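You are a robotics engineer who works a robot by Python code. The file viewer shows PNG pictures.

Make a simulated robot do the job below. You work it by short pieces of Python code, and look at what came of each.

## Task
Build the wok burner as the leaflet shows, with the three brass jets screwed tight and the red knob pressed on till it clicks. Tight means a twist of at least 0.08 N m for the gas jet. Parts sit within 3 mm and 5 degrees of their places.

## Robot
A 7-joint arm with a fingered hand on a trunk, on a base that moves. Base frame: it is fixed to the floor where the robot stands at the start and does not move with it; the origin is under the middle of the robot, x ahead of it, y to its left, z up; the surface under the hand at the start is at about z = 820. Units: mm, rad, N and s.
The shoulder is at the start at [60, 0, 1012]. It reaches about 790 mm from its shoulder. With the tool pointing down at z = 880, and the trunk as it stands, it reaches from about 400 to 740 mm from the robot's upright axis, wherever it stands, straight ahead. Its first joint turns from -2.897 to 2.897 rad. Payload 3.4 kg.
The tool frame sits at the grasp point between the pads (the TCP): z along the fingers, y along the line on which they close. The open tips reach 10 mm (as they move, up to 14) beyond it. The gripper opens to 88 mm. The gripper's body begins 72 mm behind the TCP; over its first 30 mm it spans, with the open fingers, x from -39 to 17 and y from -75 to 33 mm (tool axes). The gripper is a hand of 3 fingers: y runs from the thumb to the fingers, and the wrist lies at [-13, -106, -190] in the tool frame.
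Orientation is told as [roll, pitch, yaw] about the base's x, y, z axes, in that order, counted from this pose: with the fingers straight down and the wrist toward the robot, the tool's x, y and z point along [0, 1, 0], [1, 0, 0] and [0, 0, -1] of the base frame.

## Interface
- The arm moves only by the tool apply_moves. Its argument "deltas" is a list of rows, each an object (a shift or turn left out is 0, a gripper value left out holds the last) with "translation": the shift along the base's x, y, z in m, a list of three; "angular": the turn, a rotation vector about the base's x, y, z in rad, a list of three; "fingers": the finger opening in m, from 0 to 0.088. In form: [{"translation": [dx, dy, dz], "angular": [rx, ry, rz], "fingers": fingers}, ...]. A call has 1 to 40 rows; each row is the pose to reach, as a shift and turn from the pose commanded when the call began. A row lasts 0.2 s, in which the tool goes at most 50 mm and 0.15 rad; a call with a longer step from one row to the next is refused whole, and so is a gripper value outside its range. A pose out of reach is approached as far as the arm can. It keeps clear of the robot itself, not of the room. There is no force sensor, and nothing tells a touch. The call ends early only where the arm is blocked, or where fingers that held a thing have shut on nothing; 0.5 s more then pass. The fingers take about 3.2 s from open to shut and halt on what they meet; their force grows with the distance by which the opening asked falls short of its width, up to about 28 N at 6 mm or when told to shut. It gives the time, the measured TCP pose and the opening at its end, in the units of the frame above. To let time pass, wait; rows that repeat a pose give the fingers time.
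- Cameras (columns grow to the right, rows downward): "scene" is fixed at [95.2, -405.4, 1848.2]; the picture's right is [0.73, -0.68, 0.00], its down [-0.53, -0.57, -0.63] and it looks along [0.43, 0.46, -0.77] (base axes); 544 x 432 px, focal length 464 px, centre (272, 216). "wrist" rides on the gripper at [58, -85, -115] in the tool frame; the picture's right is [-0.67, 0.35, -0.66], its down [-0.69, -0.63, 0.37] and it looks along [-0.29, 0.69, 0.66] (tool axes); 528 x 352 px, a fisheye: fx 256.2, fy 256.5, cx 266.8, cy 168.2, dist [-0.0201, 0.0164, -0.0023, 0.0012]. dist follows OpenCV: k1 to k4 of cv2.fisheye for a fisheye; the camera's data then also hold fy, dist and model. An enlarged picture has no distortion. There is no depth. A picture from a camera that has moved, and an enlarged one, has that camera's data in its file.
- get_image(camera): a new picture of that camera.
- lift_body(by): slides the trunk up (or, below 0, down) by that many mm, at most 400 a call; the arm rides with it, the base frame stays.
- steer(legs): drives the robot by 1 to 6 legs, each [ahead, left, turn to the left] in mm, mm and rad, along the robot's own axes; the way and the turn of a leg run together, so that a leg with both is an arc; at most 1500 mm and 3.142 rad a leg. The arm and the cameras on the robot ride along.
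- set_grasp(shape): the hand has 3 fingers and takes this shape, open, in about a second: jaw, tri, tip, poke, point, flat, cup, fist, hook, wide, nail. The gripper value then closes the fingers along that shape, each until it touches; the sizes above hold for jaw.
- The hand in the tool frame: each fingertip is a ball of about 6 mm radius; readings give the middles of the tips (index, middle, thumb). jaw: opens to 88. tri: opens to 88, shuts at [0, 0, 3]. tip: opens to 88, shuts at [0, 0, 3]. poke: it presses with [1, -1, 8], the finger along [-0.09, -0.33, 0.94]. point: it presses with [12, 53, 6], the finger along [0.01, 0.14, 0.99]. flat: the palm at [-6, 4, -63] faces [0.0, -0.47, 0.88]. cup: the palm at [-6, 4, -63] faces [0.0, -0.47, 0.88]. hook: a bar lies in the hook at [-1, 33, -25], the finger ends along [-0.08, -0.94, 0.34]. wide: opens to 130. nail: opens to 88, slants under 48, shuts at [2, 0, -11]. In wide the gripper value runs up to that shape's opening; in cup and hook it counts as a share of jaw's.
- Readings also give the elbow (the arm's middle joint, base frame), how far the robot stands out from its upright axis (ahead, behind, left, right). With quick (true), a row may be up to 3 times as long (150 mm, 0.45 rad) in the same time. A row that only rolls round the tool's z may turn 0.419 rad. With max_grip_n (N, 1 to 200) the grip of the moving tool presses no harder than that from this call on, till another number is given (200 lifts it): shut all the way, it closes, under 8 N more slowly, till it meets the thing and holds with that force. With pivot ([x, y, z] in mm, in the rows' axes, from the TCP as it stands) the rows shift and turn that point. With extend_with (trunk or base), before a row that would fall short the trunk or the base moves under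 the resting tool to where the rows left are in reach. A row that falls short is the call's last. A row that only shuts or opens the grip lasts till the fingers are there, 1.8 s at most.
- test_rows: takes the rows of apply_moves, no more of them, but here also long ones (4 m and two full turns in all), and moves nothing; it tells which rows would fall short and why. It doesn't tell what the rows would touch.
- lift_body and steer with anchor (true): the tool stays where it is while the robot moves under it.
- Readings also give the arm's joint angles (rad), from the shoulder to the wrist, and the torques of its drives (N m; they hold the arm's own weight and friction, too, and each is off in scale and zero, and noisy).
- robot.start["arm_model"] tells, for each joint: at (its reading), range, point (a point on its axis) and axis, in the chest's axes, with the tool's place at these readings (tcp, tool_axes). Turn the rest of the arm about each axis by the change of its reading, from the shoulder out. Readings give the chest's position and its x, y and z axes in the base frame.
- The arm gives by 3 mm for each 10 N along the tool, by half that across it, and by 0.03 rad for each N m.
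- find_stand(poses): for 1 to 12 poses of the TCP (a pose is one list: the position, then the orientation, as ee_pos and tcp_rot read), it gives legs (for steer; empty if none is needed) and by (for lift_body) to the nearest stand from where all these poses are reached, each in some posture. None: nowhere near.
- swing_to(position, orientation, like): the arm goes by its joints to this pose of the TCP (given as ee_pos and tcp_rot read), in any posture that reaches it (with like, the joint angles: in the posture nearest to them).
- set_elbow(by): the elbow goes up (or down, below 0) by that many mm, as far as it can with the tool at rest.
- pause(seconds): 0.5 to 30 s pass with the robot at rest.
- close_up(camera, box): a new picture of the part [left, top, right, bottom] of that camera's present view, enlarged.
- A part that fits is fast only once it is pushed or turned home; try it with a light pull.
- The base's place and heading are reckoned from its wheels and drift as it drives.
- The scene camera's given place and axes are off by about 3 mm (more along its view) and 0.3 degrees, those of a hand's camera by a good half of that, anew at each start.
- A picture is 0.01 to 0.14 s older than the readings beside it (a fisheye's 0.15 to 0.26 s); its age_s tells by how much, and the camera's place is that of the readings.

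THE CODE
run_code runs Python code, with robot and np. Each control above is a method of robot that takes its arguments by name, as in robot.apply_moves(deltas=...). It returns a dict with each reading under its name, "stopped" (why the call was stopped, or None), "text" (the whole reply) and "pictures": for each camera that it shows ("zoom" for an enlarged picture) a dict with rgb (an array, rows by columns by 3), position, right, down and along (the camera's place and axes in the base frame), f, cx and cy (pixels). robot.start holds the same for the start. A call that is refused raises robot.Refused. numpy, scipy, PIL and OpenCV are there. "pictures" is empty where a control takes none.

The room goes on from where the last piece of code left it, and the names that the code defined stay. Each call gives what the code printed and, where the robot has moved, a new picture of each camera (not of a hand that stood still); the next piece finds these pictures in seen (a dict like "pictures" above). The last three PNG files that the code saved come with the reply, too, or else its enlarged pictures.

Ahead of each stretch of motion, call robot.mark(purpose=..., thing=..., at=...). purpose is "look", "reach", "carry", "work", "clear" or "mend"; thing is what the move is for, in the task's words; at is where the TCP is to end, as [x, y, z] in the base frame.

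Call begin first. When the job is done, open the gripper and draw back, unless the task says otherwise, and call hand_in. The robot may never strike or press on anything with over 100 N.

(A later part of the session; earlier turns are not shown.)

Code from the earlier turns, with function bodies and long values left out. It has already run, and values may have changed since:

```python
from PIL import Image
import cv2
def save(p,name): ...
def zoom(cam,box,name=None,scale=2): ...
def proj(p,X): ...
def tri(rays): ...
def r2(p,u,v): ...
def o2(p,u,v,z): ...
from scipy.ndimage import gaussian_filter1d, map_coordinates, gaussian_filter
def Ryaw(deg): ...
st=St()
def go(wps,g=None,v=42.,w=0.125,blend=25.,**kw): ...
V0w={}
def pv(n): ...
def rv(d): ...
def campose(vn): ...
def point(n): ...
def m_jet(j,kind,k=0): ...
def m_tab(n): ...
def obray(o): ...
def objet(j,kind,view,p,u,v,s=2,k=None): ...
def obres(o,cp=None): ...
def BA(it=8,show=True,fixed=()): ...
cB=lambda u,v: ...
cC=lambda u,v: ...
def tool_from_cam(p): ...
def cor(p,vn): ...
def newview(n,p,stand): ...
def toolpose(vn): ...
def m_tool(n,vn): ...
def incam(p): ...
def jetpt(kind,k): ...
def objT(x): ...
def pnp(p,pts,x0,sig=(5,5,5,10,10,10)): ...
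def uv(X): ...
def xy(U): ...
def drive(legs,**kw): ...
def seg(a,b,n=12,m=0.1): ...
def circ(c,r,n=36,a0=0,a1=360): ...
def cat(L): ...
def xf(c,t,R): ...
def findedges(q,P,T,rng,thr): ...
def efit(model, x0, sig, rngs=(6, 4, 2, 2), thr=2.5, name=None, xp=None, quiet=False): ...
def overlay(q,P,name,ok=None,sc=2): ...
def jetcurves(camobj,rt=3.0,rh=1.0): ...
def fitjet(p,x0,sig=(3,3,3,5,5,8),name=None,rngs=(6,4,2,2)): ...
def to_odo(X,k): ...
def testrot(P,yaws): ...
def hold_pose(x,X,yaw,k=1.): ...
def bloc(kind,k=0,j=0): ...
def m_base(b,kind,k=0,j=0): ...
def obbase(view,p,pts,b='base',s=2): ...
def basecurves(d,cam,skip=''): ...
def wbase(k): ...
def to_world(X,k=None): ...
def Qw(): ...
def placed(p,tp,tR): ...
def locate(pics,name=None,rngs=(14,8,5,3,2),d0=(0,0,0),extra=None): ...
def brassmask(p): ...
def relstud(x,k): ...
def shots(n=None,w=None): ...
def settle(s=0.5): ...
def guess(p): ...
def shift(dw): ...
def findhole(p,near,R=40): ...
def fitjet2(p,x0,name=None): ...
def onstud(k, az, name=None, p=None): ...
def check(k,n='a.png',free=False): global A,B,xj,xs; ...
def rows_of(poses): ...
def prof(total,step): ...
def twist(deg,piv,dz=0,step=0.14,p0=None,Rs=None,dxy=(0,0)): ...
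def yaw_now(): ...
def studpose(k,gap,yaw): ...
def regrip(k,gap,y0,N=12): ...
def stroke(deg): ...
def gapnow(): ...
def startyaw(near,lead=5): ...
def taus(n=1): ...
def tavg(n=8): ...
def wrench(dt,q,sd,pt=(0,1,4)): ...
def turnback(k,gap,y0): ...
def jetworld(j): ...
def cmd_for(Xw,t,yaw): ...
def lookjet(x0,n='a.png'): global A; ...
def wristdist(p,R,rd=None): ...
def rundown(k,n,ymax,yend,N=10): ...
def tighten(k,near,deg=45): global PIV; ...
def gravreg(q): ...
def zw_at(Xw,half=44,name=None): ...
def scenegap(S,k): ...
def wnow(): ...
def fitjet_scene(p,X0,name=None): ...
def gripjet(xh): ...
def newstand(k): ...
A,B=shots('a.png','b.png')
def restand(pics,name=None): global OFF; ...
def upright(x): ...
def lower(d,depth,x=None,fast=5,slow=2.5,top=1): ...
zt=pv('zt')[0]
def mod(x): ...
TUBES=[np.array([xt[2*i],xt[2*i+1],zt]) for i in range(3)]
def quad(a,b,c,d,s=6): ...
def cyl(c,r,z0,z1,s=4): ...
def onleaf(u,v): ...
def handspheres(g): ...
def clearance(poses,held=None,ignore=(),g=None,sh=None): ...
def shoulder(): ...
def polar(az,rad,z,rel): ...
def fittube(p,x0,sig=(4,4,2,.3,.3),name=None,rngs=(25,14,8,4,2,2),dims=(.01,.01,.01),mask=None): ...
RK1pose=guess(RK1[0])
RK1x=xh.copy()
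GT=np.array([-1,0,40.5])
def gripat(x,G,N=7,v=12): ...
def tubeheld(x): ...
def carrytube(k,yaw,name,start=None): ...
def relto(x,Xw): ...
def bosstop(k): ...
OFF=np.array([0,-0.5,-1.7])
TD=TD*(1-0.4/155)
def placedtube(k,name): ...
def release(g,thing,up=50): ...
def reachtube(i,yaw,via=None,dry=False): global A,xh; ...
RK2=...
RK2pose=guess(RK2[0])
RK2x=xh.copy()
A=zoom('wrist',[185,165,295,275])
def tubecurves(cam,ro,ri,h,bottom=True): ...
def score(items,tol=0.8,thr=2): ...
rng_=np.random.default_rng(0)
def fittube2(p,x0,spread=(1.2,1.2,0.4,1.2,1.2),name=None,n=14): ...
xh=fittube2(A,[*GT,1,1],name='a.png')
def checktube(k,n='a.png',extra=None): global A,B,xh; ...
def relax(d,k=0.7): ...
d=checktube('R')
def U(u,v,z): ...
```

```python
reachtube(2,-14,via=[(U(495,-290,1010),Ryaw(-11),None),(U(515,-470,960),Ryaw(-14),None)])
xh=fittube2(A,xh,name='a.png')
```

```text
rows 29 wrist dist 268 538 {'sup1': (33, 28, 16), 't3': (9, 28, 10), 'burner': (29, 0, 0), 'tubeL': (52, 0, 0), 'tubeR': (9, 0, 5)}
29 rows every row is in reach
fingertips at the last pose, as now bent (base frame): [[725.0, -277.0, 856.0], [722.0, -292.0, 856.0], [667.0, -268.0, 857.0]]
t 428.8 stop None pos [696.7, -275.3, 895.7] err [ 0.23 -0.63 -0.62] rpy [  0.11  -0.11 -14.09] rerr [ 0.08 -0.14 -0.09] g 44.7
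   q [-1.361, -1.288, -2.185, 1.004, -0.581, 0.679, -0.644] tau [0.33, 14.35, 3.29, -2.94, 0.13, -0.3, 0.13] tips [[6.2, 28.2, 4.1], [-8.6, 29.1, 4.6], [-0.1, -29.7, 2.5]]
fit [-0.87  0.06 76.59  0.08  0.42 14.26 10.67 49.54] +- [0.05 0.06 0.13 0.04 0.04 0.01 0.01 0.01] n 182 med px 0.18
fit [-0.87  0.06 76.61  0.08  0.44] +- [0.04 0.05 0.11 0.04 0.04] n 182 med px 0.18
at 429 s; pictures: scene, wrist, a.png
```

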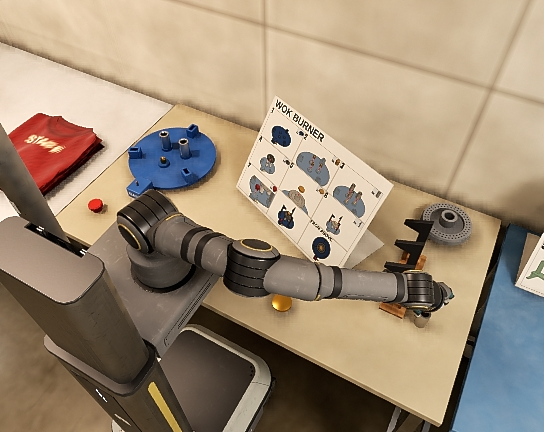

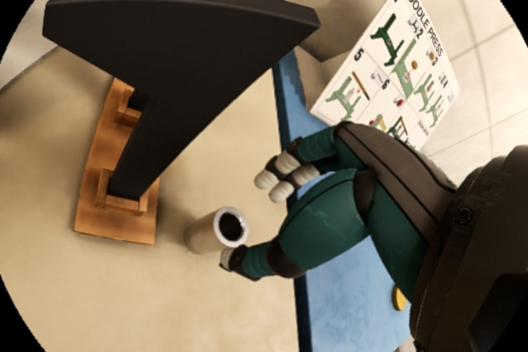

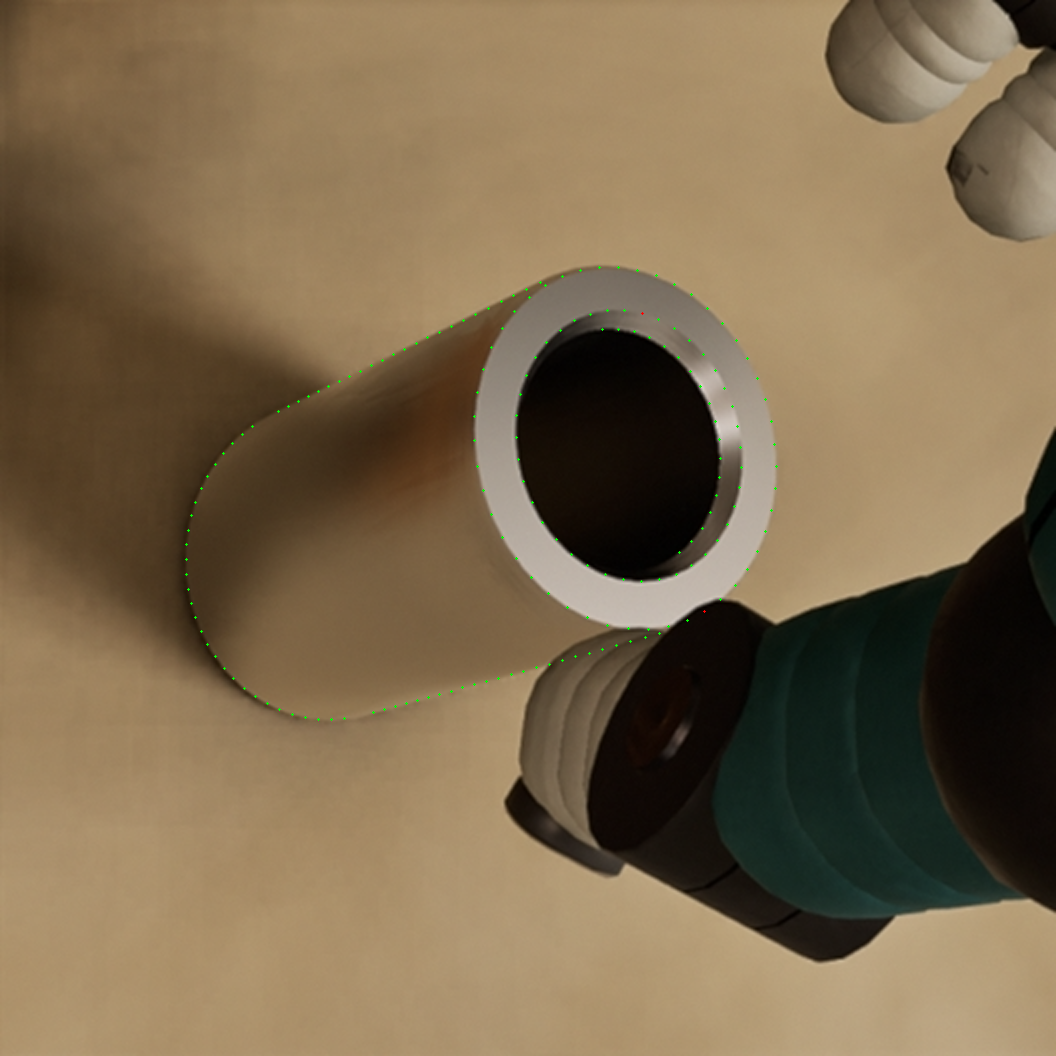

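```python
RK3=[zoom('wrist',[30,0,330,250]),zoom('wrist',[65,140,175,250],'c.png')];RK3pose=guess(RK3[0]);RK3x=xh.copy()
r=gripat(xh,GT)
A=zoom('wrist',[185,165,295,275]);xh=fittube2(A,[*GT,0,0])
assert 18<r['gripper_width']<28 and np.abs(xh[3:5]).max()<4
wp,p=carrytube('F',18,'t3',start=[(U(515,-470,975),Ryaw(-14),None),(U(495,-290,1025),Ryaw(-11),None)])
robot.mark(purpose='carry',thing='steel tube',at=(p-[0,0,27]).tolist())
r=go(wp,blend=28,max_grip_n=10);d=checktube('F')
```

```text
t 430.9 stop None pos [695.8, -276.2, 858.8] err [-0.76 -1.64 -1.41] rpy [  0.17  -0.11 -14.09] rerr [ 0.14 -0.15 -0.09] g 44.7
   q [-1.379, -1.37, -2.197, 0.963, -0.599, 0.641, -0.675] tau [-0.2, 13.6, 3.21, -2.78, 0.12, -0.29, 0.12] tips [[6.2, 28.2, 4.1], [-8.6, 29.1, 4.6], [-0.1, -29.7, 2.5]]
t 432.7 stop None pos [695.9, -276.1, 858.6] err [-0.66 -1.54 -1.61] rpy [  0.17  -0.11 -14.09] rerr [ 0.14 -0.15 -0.09] g 19.4
   q [-1.379, -1.37, -2.197, 0.965, -0.599, 0.639, -0.675] tau [-0.08, 14.2, 3.59, -3.22, 0.17, -0.28, 0.08] tips [[4.9, 16.4, 4.6], [-9.3, 13.8, 3.9], [0.1, -19.7, 2.1]]
fit [ 0.02 -0.66 39.75  0.28  1.04] +- [0.04 0.05 0.09 0.04 0.05] n 161 med px 0.28
rows 29 wrist dist 271 537 {'sup1': (33, 0, 16), 'burner': (-1, 28, 23), 'tubeL': (36, 28, 0), 'tubeR': (35, 28, 5)}
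29 rows every row is in reach
fingertips at the last pose, as now bent (base frame): [[567.0, 580.0, 912.0], [570.0, 567.0, 912.0], [534.0, 565.0, 913.0]]
t 439.8 stop None pos [553.8, 570.7, 915.9] err [-0.04 -1.17 -0.58] rpy [-0.06 -0.17 17.93] rerr [-0.   -0.18 -0.07] g 18.9
   q [-0.497, 0.478, 0.391, 2.044, -1.386, 0.639, 1.979] tau [0.09, -11.33, 0.28, -4.1, -0.28, 0.26, 0.06] tips [[4.9, 16.4, 4.6], [-9.7, 14.8, 3.3], [-0.4, -18.8, 3.1]]
fit [ 0.19  0.65 -0.16 -0.01  0.02  0.05] +- [0.09 0.12 0.09 0.05 0.06 0.1 ] n 337 med px 0.17
true tool [548.86 575.84 913.86] minus cmd [-0.37 -0.25 -2.62] rot [-0.1  -0.1   0.02]
fit [-0.21 -0.78 40.04 -0.05  1.05] +- [0.04 0.05 0.09 0.05 0.05] n 166 med px 0.3
foot minus target [-0.34 -0.07 25.99] tilt [0.88 0.48]
at 440 s; pictures: scene, wrist, c.png, a.png
```

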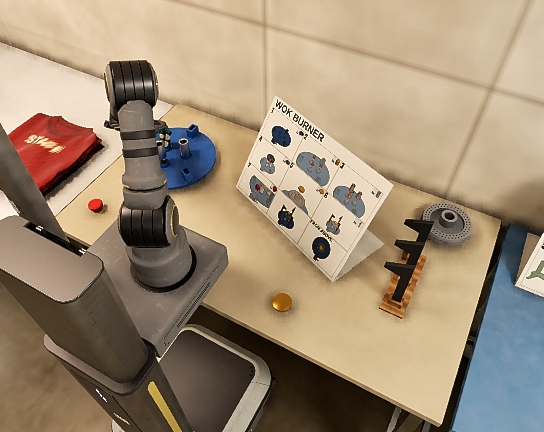

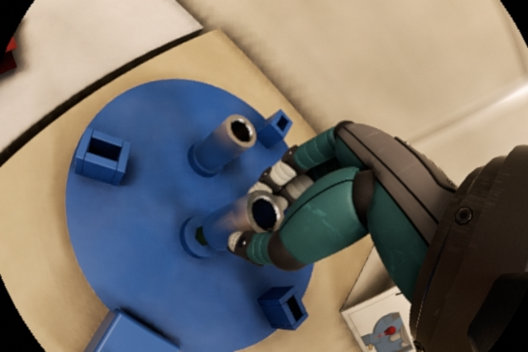

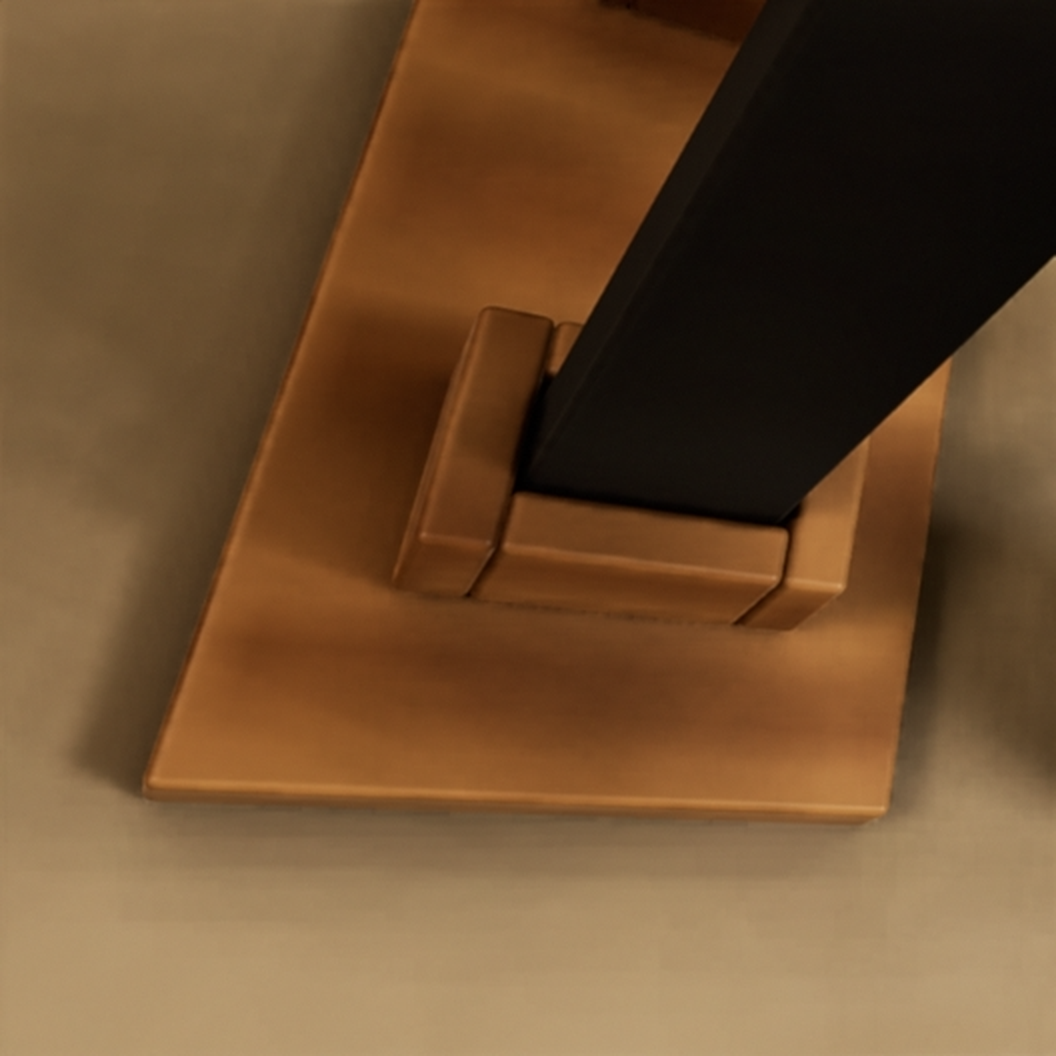

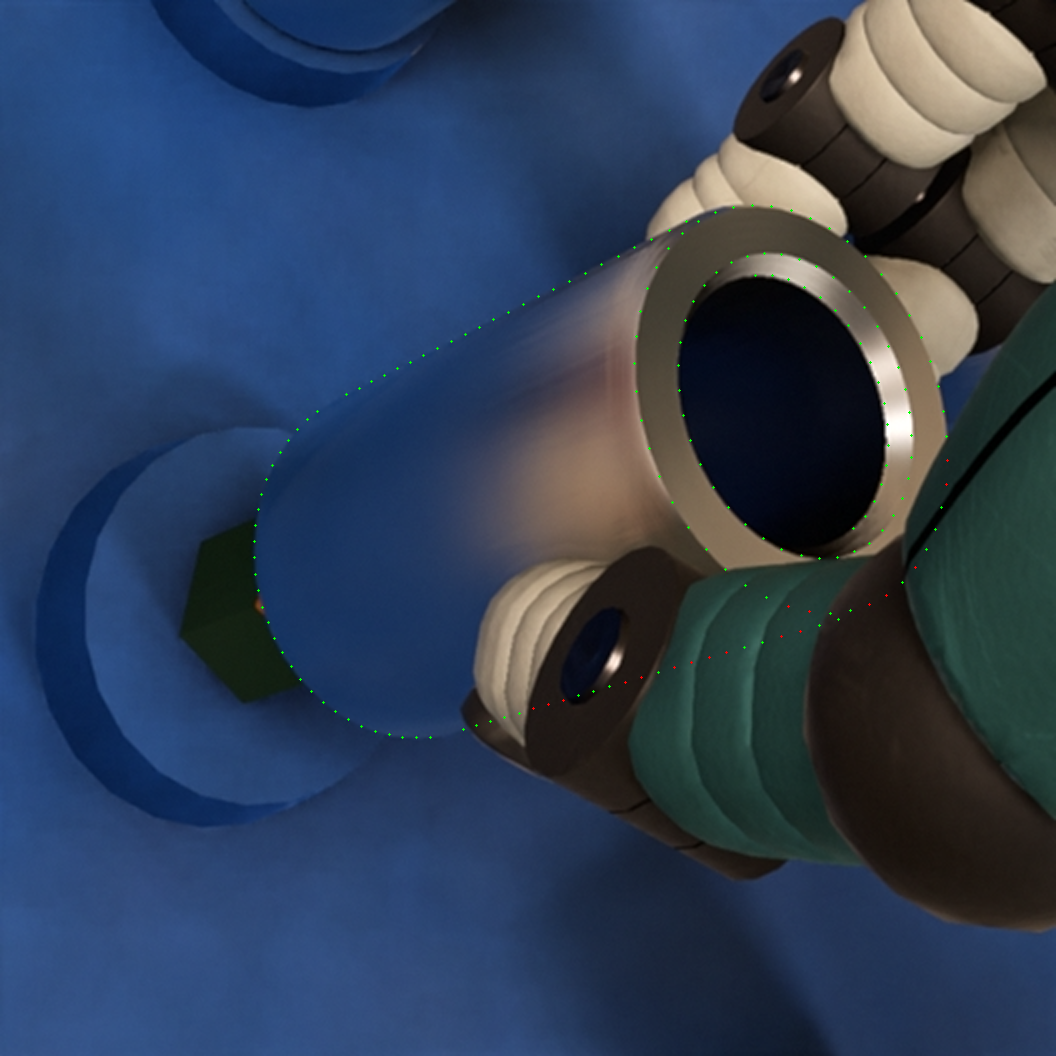

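```python
OFF=np.array([0.5,-0.6,-1.7])
r=lower(relax(d),1.8,[*xh[:5],0],fast=4,slow=4,top=18);d=checktube('F');wnow()
SR=zoom('scene',[408,193,488,257],'b.png');save(V0w['ring'],'c.png');im=Image.open('c.png');im.resize((1056,1056),Image.LANCZOS).save('c.png')
```

```text
t 442.2 stop None pos [553.6, 571.2, 890.5] err [ 0.65 -0.66  2.44] rpy [ 0.29 -1.15 17.93] rerr [ 0.15 -0.11 -0.06] g 19.6
   q [-0.541, 0.552, 0.347, 2.047, -1.532, 0.628, 2.14] tau [-0.15, -10.47, 0.1, -3.46, -0.25, 0.19, 0.12] tips [[4.3, 14.6, 2.7], [-9.7, 14.8, 3.3], [-1.5, -18.6, 2.9]]
fit [ 0.11  0.33 -0.18  0.    0.07  0.22] +- [0.06 0.11 0.08 0.05 0.05 0.1 ] n 327 med px 0.26
true tool [548.75 575.91 887.23] minus cmd [ 0.41 -0.16 -0.83] rot [0.07 0.   0.19]
fit [-0.64 -1.01 39.75  0.04  1.27] +- [0.04 0.05 0.1  0.05 0.05] n 162 med px 0.37
foot minus target [ 0.01 -0.02 -0.37] tilt [ 0.34 -0.18]
wrench by hand [-0.779, -0.573, 0.007, -0.038, 0.042, -0.007] +- [0.499, 0.46, 0.608, 0.084, 0.083, 0.056] res [-0.01  0.04  0.   -0.11  0.04  0.   -0.01]
at 443 s; pictures: scene, wrist, a.png, b.png, c.png
```

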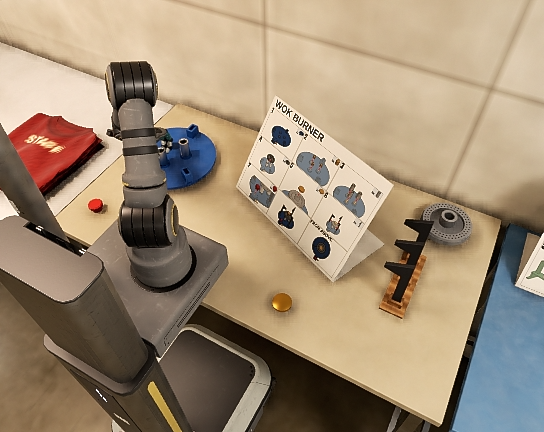

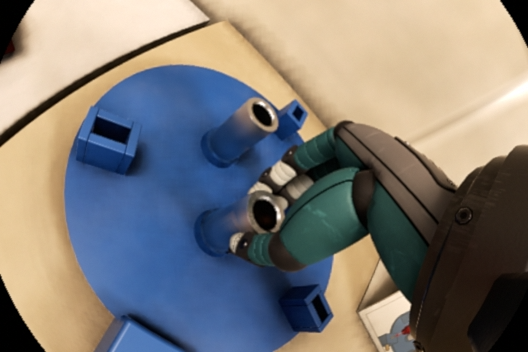

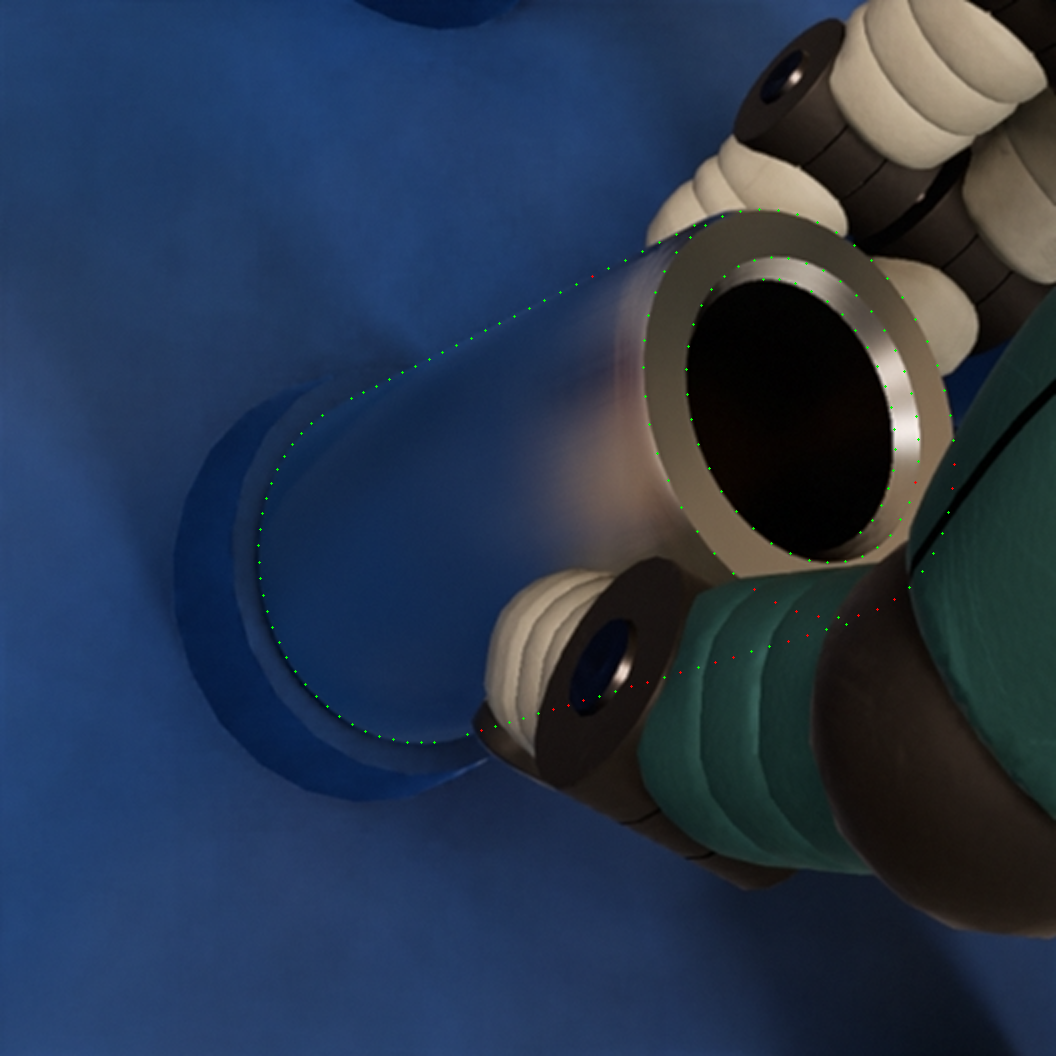

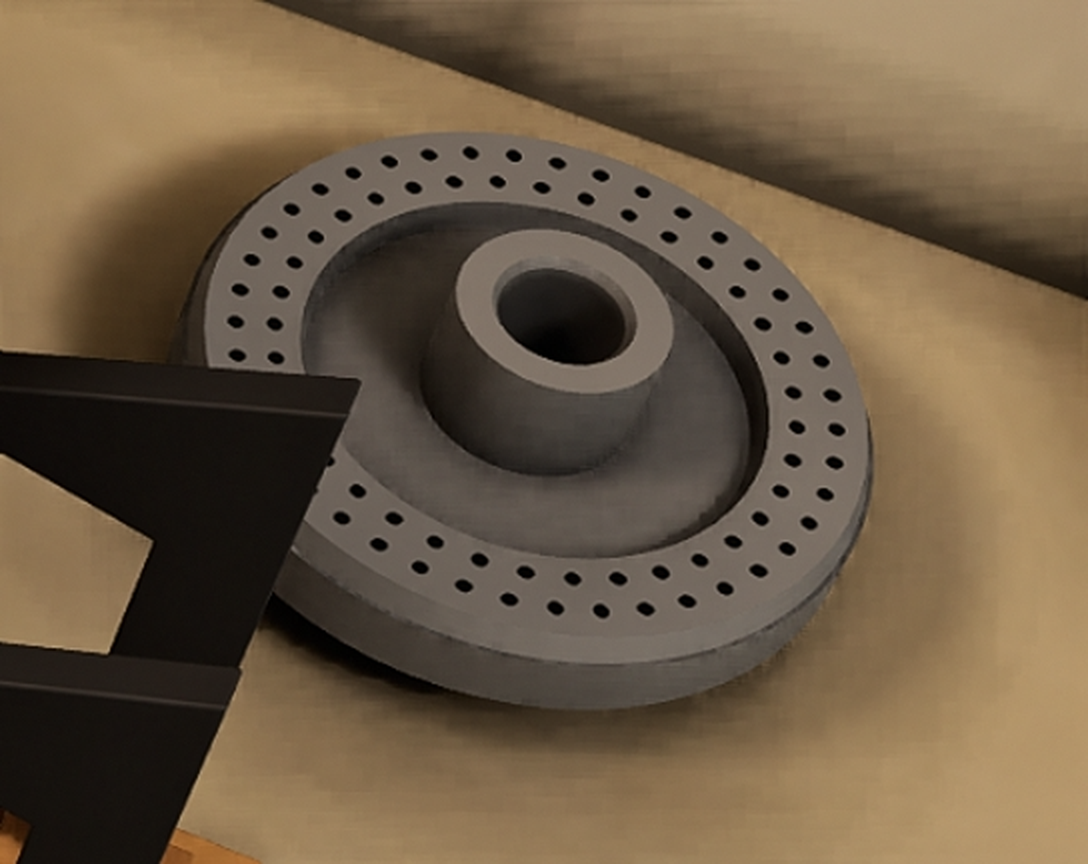

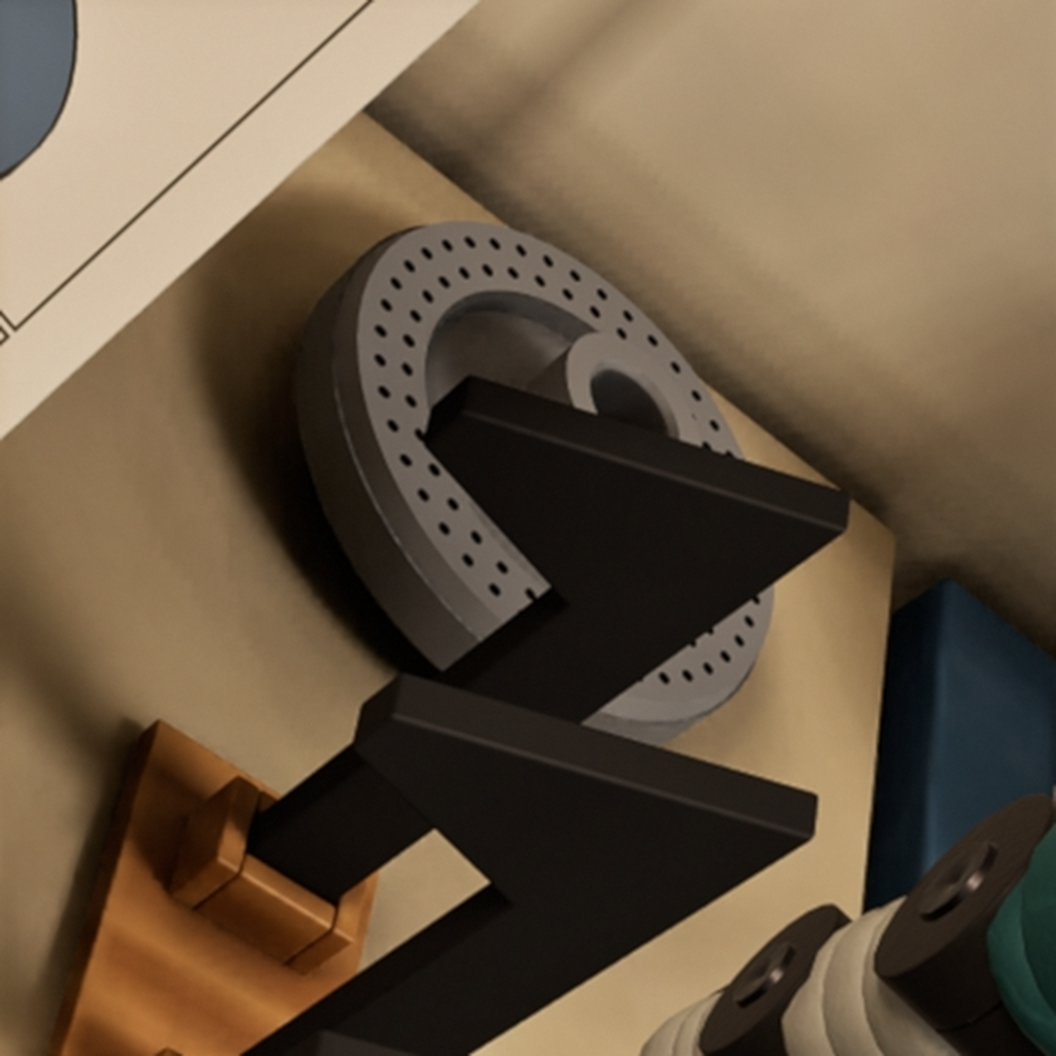

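```python
def bright(p,name,gamma=0.45,box=None,sc=2):
    im=(255*(np.asarray(p['rgb'])/255.)**gamma).astype(np.uint8);im=Image.fromarray(im)
    if box: im=im.crop(box)
    im.resize((int(im.width*sc),int(im.height*sc)),Image.BICUBIC).save(name)
bright(RK2[3],'a.png');bright(V0w['ring'],'b.png',box=(100,80,420,400),sc=3)
zl=zoom('scene',[255,148,295,180],'c.png')
```

```text
at 443 s; pictures: a.png, b.png, c.png
```

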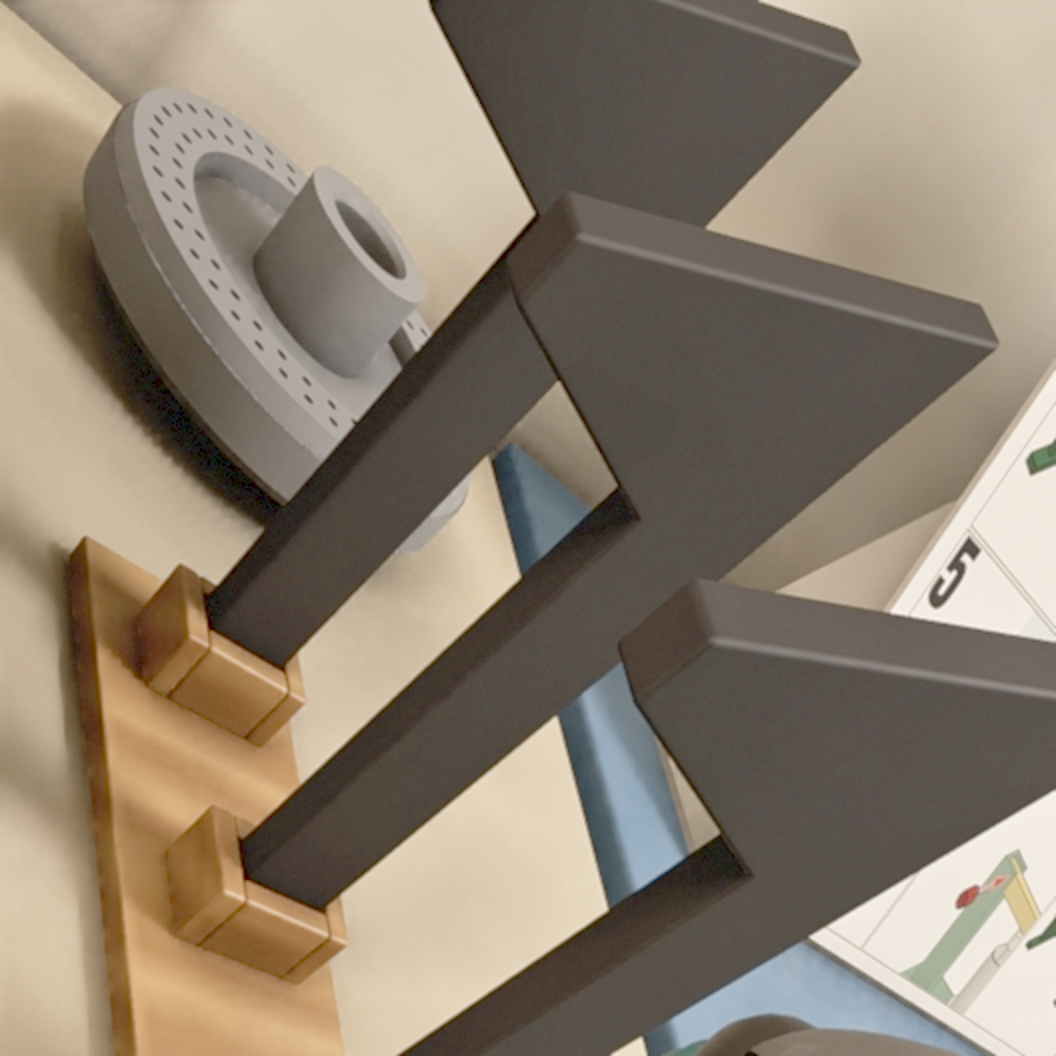

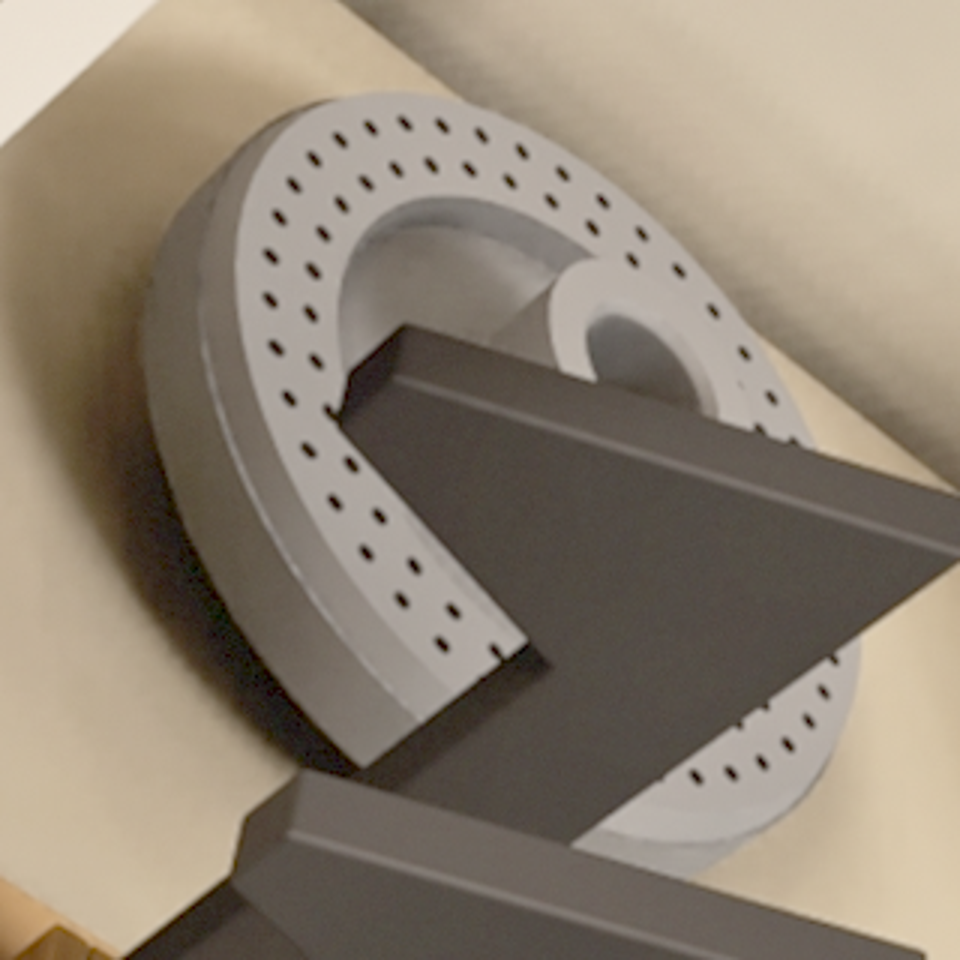

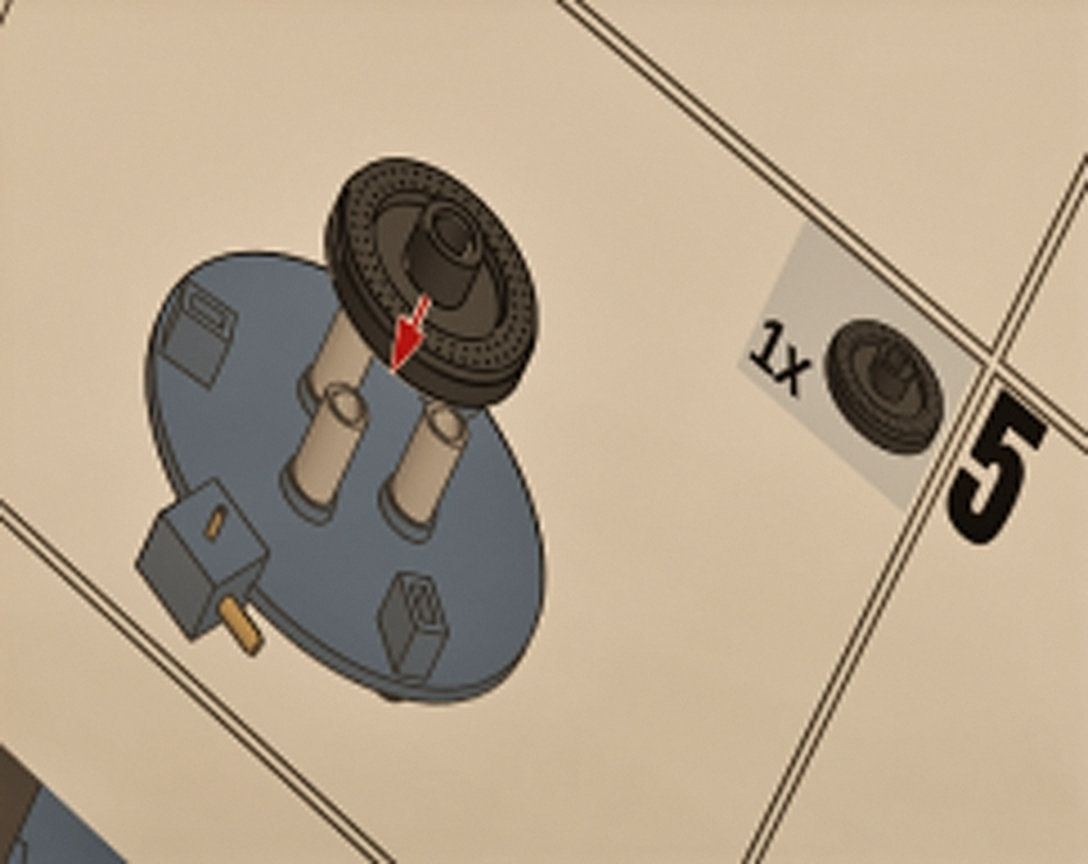

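```python
def tubefix(pose,x,T):
    tp,tR=pose;return T-tR@np.array(x[:3]),tR
RKP=[tubefix(RK1pose,RK1x,TUBES[1]),tubefix(RK2pose,RK2x,TUBES[0]),tubefix(RK3pose,RK3x,TUBES[2])]
print([a[0]-b[0] for a,b in zip(RKP,(RK1pose,RK2pose,RK3pose))])
qk=placed(RK2[3],*RKP[1]);qs=cor(SR,'s0');qw=cor(V0w['ring'],'w0')
print('hub top',tri([r2(qs,564,310),r2(qk,371,236),r2(qw,632,405)]))
def ringcurves(cam,D,inner=True):
    rh,zh,rhi,rd,zd,ri,ro,zr,rm,zm,zb=D;a=np.degrees(np.arctan2(cam[1],cam[0]))
    L=[circ([0,0,zh],rh,48),circ([0,0,zh],rhi,30),circ([0,0,zd],rd,20,a-70,a+70),circ([0,0,zr],ri,90),circ([0,0,zr],ro,120),circ([0,0,zm],rm,50,a-60,a+60),circ([0,0,zb],rm,50,a-45,a+45)]
    return cat(L)
Hc=pv('Phub');
for nm,pts,zz in [('hub',[(455,295),(674,325)],Hc[2]),('hubin',[(493,300),(636,320)],Hc[2]),('ri',[(303,345),(769,420)],850),('ro',[(205,335),(866,430)],850)]:
    P=[o2(qs,*p,zz) for p in pts];print(nm,np.linalg.norm(P[0]-P[1])/2,(P[0]+P[1])/2)
```

```text
[array([ 0.28, -0.92,  1.32]), array([ 0.68, -0.71,  0.64]), array([-0.22, -0.72,  0.66])]
hub top (array([ 979.32, -145.86,  876.5 ]), [np.float64(0.7272080089986039), np.float64(0.8806535208480454), np.float64(1.4579207843349298)])
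hub 21.25683268685353 [ 983.22 -145.49  872.13]
hubin 13.87729764921864 [ 983.24 -145.51  872.13]
ri 45.80941174981428 [ 982.89 -146.35  850.  ]
ro 65.02582312957972 [ 982.71 -146.14  850.  ]
at 443 s; pictures: none, as the robot has not moved
```

```python
def mod(x):
    t=np.array([x[0],x[1],zt]);out=[]
    for q,e in((qs,x[13:15]),(qk,(0,0)),(qw,x[15:17])):
        q=dict(q);q['cx']+=e[0];q['cy']+=e[1];out.append((q,*xf(ringcurves(q['position']-t,x[2:13]),t,np.eye(3))))
    return out
best=None
for zr0,zb0 in((34,6),(34,10),(37,12),(31,3)):
    x=efit(mod,[979.5,-146,21.2,58,13.8,22.5,zr0-8,45.7,65,zr0,68,zr0-7,zb0,0,0,0,0],[3,3]+[1,3,1,2,4,2,2,4,2,5,6]+[2]*4,rngs=(10,6,4,2,2),quiet=True);s=score(mod(x));print(x,s)
    if best is None or s>best[0]: best=(s,x)
xr=efit(mod,best[1],[3,3]+[1,3,1,2,4,2,2,4,2,5,6]+[2]*4,rngs=(2,2),name=['a.png','b.png']);RD=xr[2:13].copy();RING=np.array([xr[0],xr[1],zt])
```

```text
[ 978.77 -146.26   20.99   59.23   13.87   20.26   25.71   45.85   64.9    38.28   66.3    31.25    3.59    0.92    1.46   -2.25    1.36] 762.306354356316
[ 978.75 -146.26   20.99   59.24   13.87   20.26   25.71   45.85   64.9    38.29   66.32   31.28    3.76    0.97    1.45   -2.23    1.35] 762.9427046403082
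[ 979.05 -146.3    21.     59.14   13.87   17.87   27.76   45.87   64.92   38.18   67.78   31.93   17.95    0.53    1.65   -2.3     1.46] 819.2358905461663
[ 979.18 -146.3    20.99   59.1    13.87   16.95   19.04   44.03   66.78   31.83   65.11   23.04    2.37    0.39    1.76   -2.45    1.32] 523.4448839621214
fit [ 979.12 -146.31   21.     59.12   13.87   17.57   27.59   45.87   64.93   38.16   67.78   31.9    17.93    0.43    1.71   -2.34    1.5 ] +- [0.46 0.07 0.04 0.14 0.05 0.21 0.26 0.03 0.04 0.16 0.1  0.22 0.23 0.65 0.32 0.25 0.22] n 957 med px 0.14
at 443 s; pictures: a.png, b.png
```

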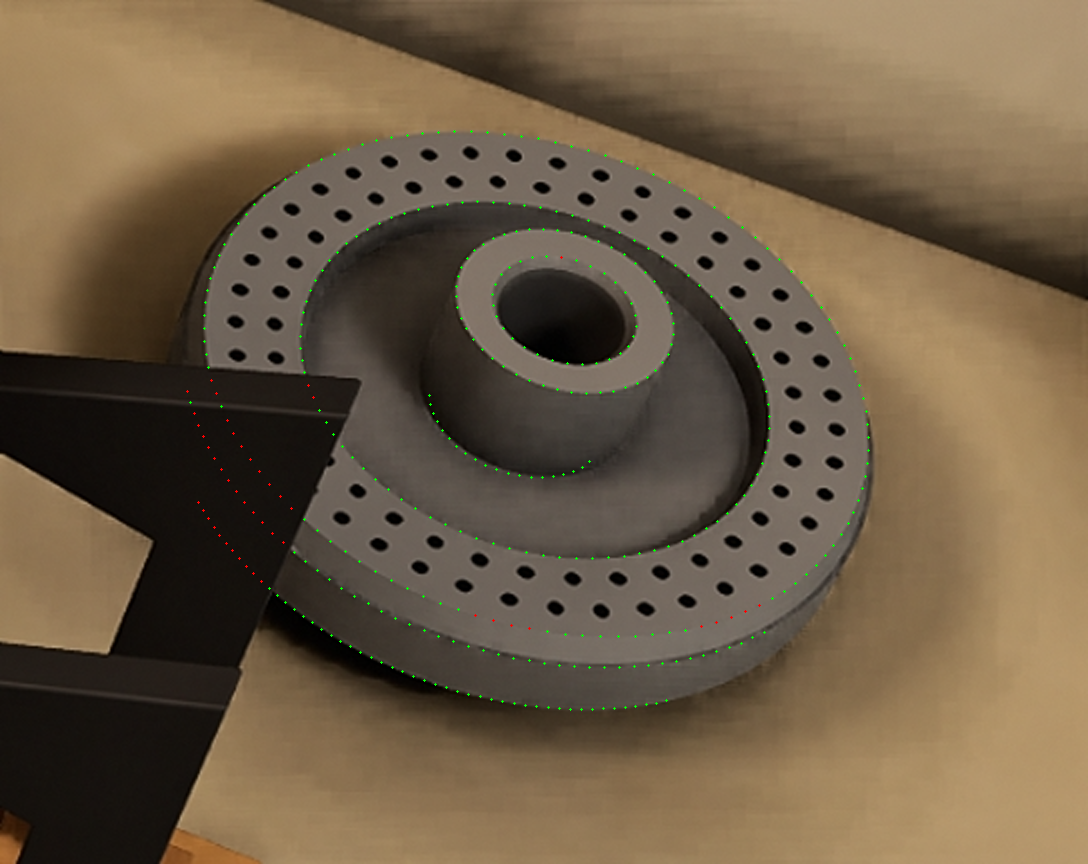

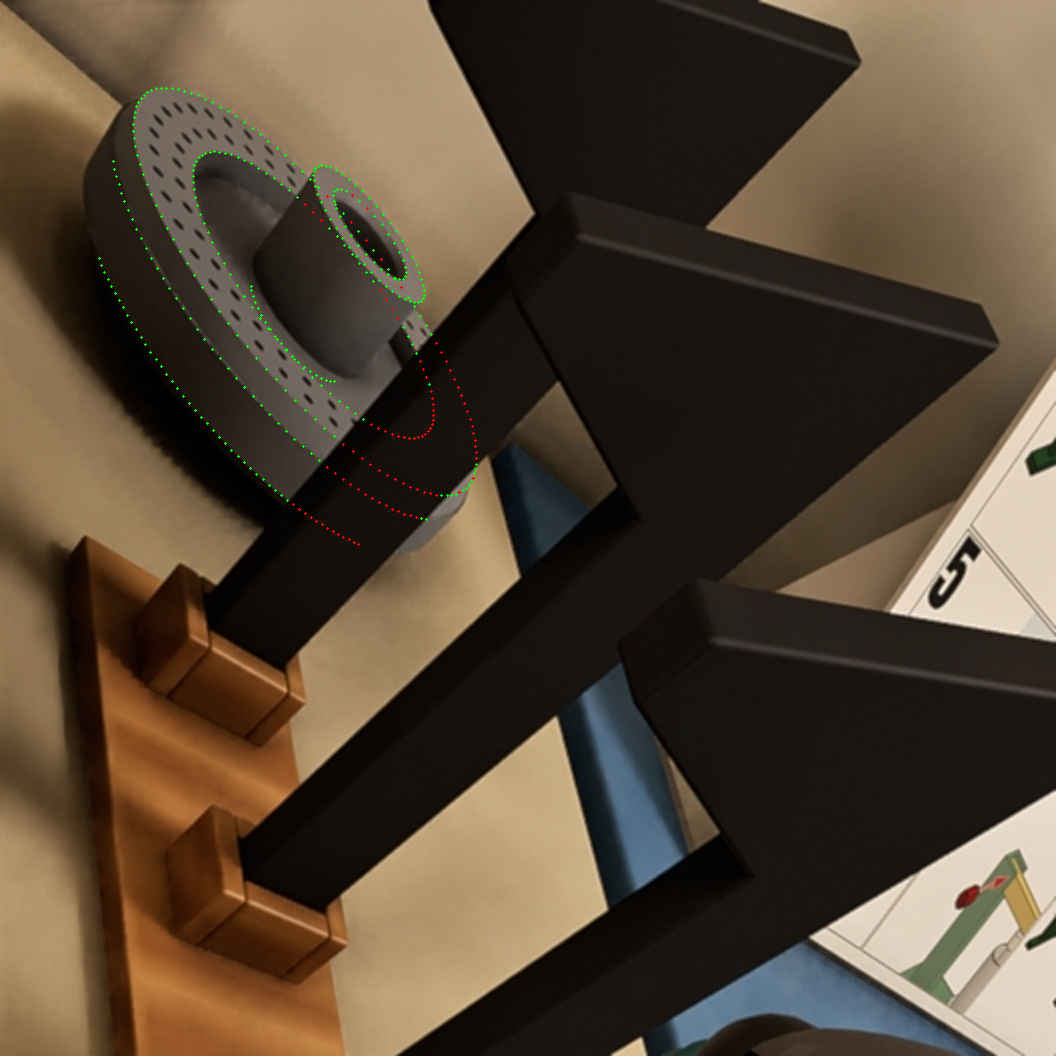

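```python
im=np.asarray(RK2[3]['rgb'],float).mean(2);sub=gaussian_filter(im,0.6)[80:290,20:200];print(sub.min(),np.percentile(sub,[1,3,5,10]))
v=np.clip((np.log(sub+2)-np.log(3))/(np.log(70)-np.log(3)),0,1);big=cv2.resize((v*255).astype(np.uint8),None,fx=5,fy=5,interpolation=cv2.INTER_CUBIC);Image.fromarray(big).save('a.png')
big=cv2.cvtColor(big,cv2.COLOR_GRAY2RGB)
for r_,c in((26.5,(255,0,0)),(42,(0,255,0)),(50,(0,128,255))):
    for a in (proj(qk,circ(RING,r_,60)[0])-[20,80])*5: cv2.circle(big,(int(a[0]),int(a[1])),2,c,-1)
Image.fromarray(big).save('b.png')
bright(V0w['lf3'],'c.png',0.8)
```

```text
0.1382293242976408 [1.14 1.96 3.4  5.62]
at 443 s; pictures: a.png, b.png, c.png
```

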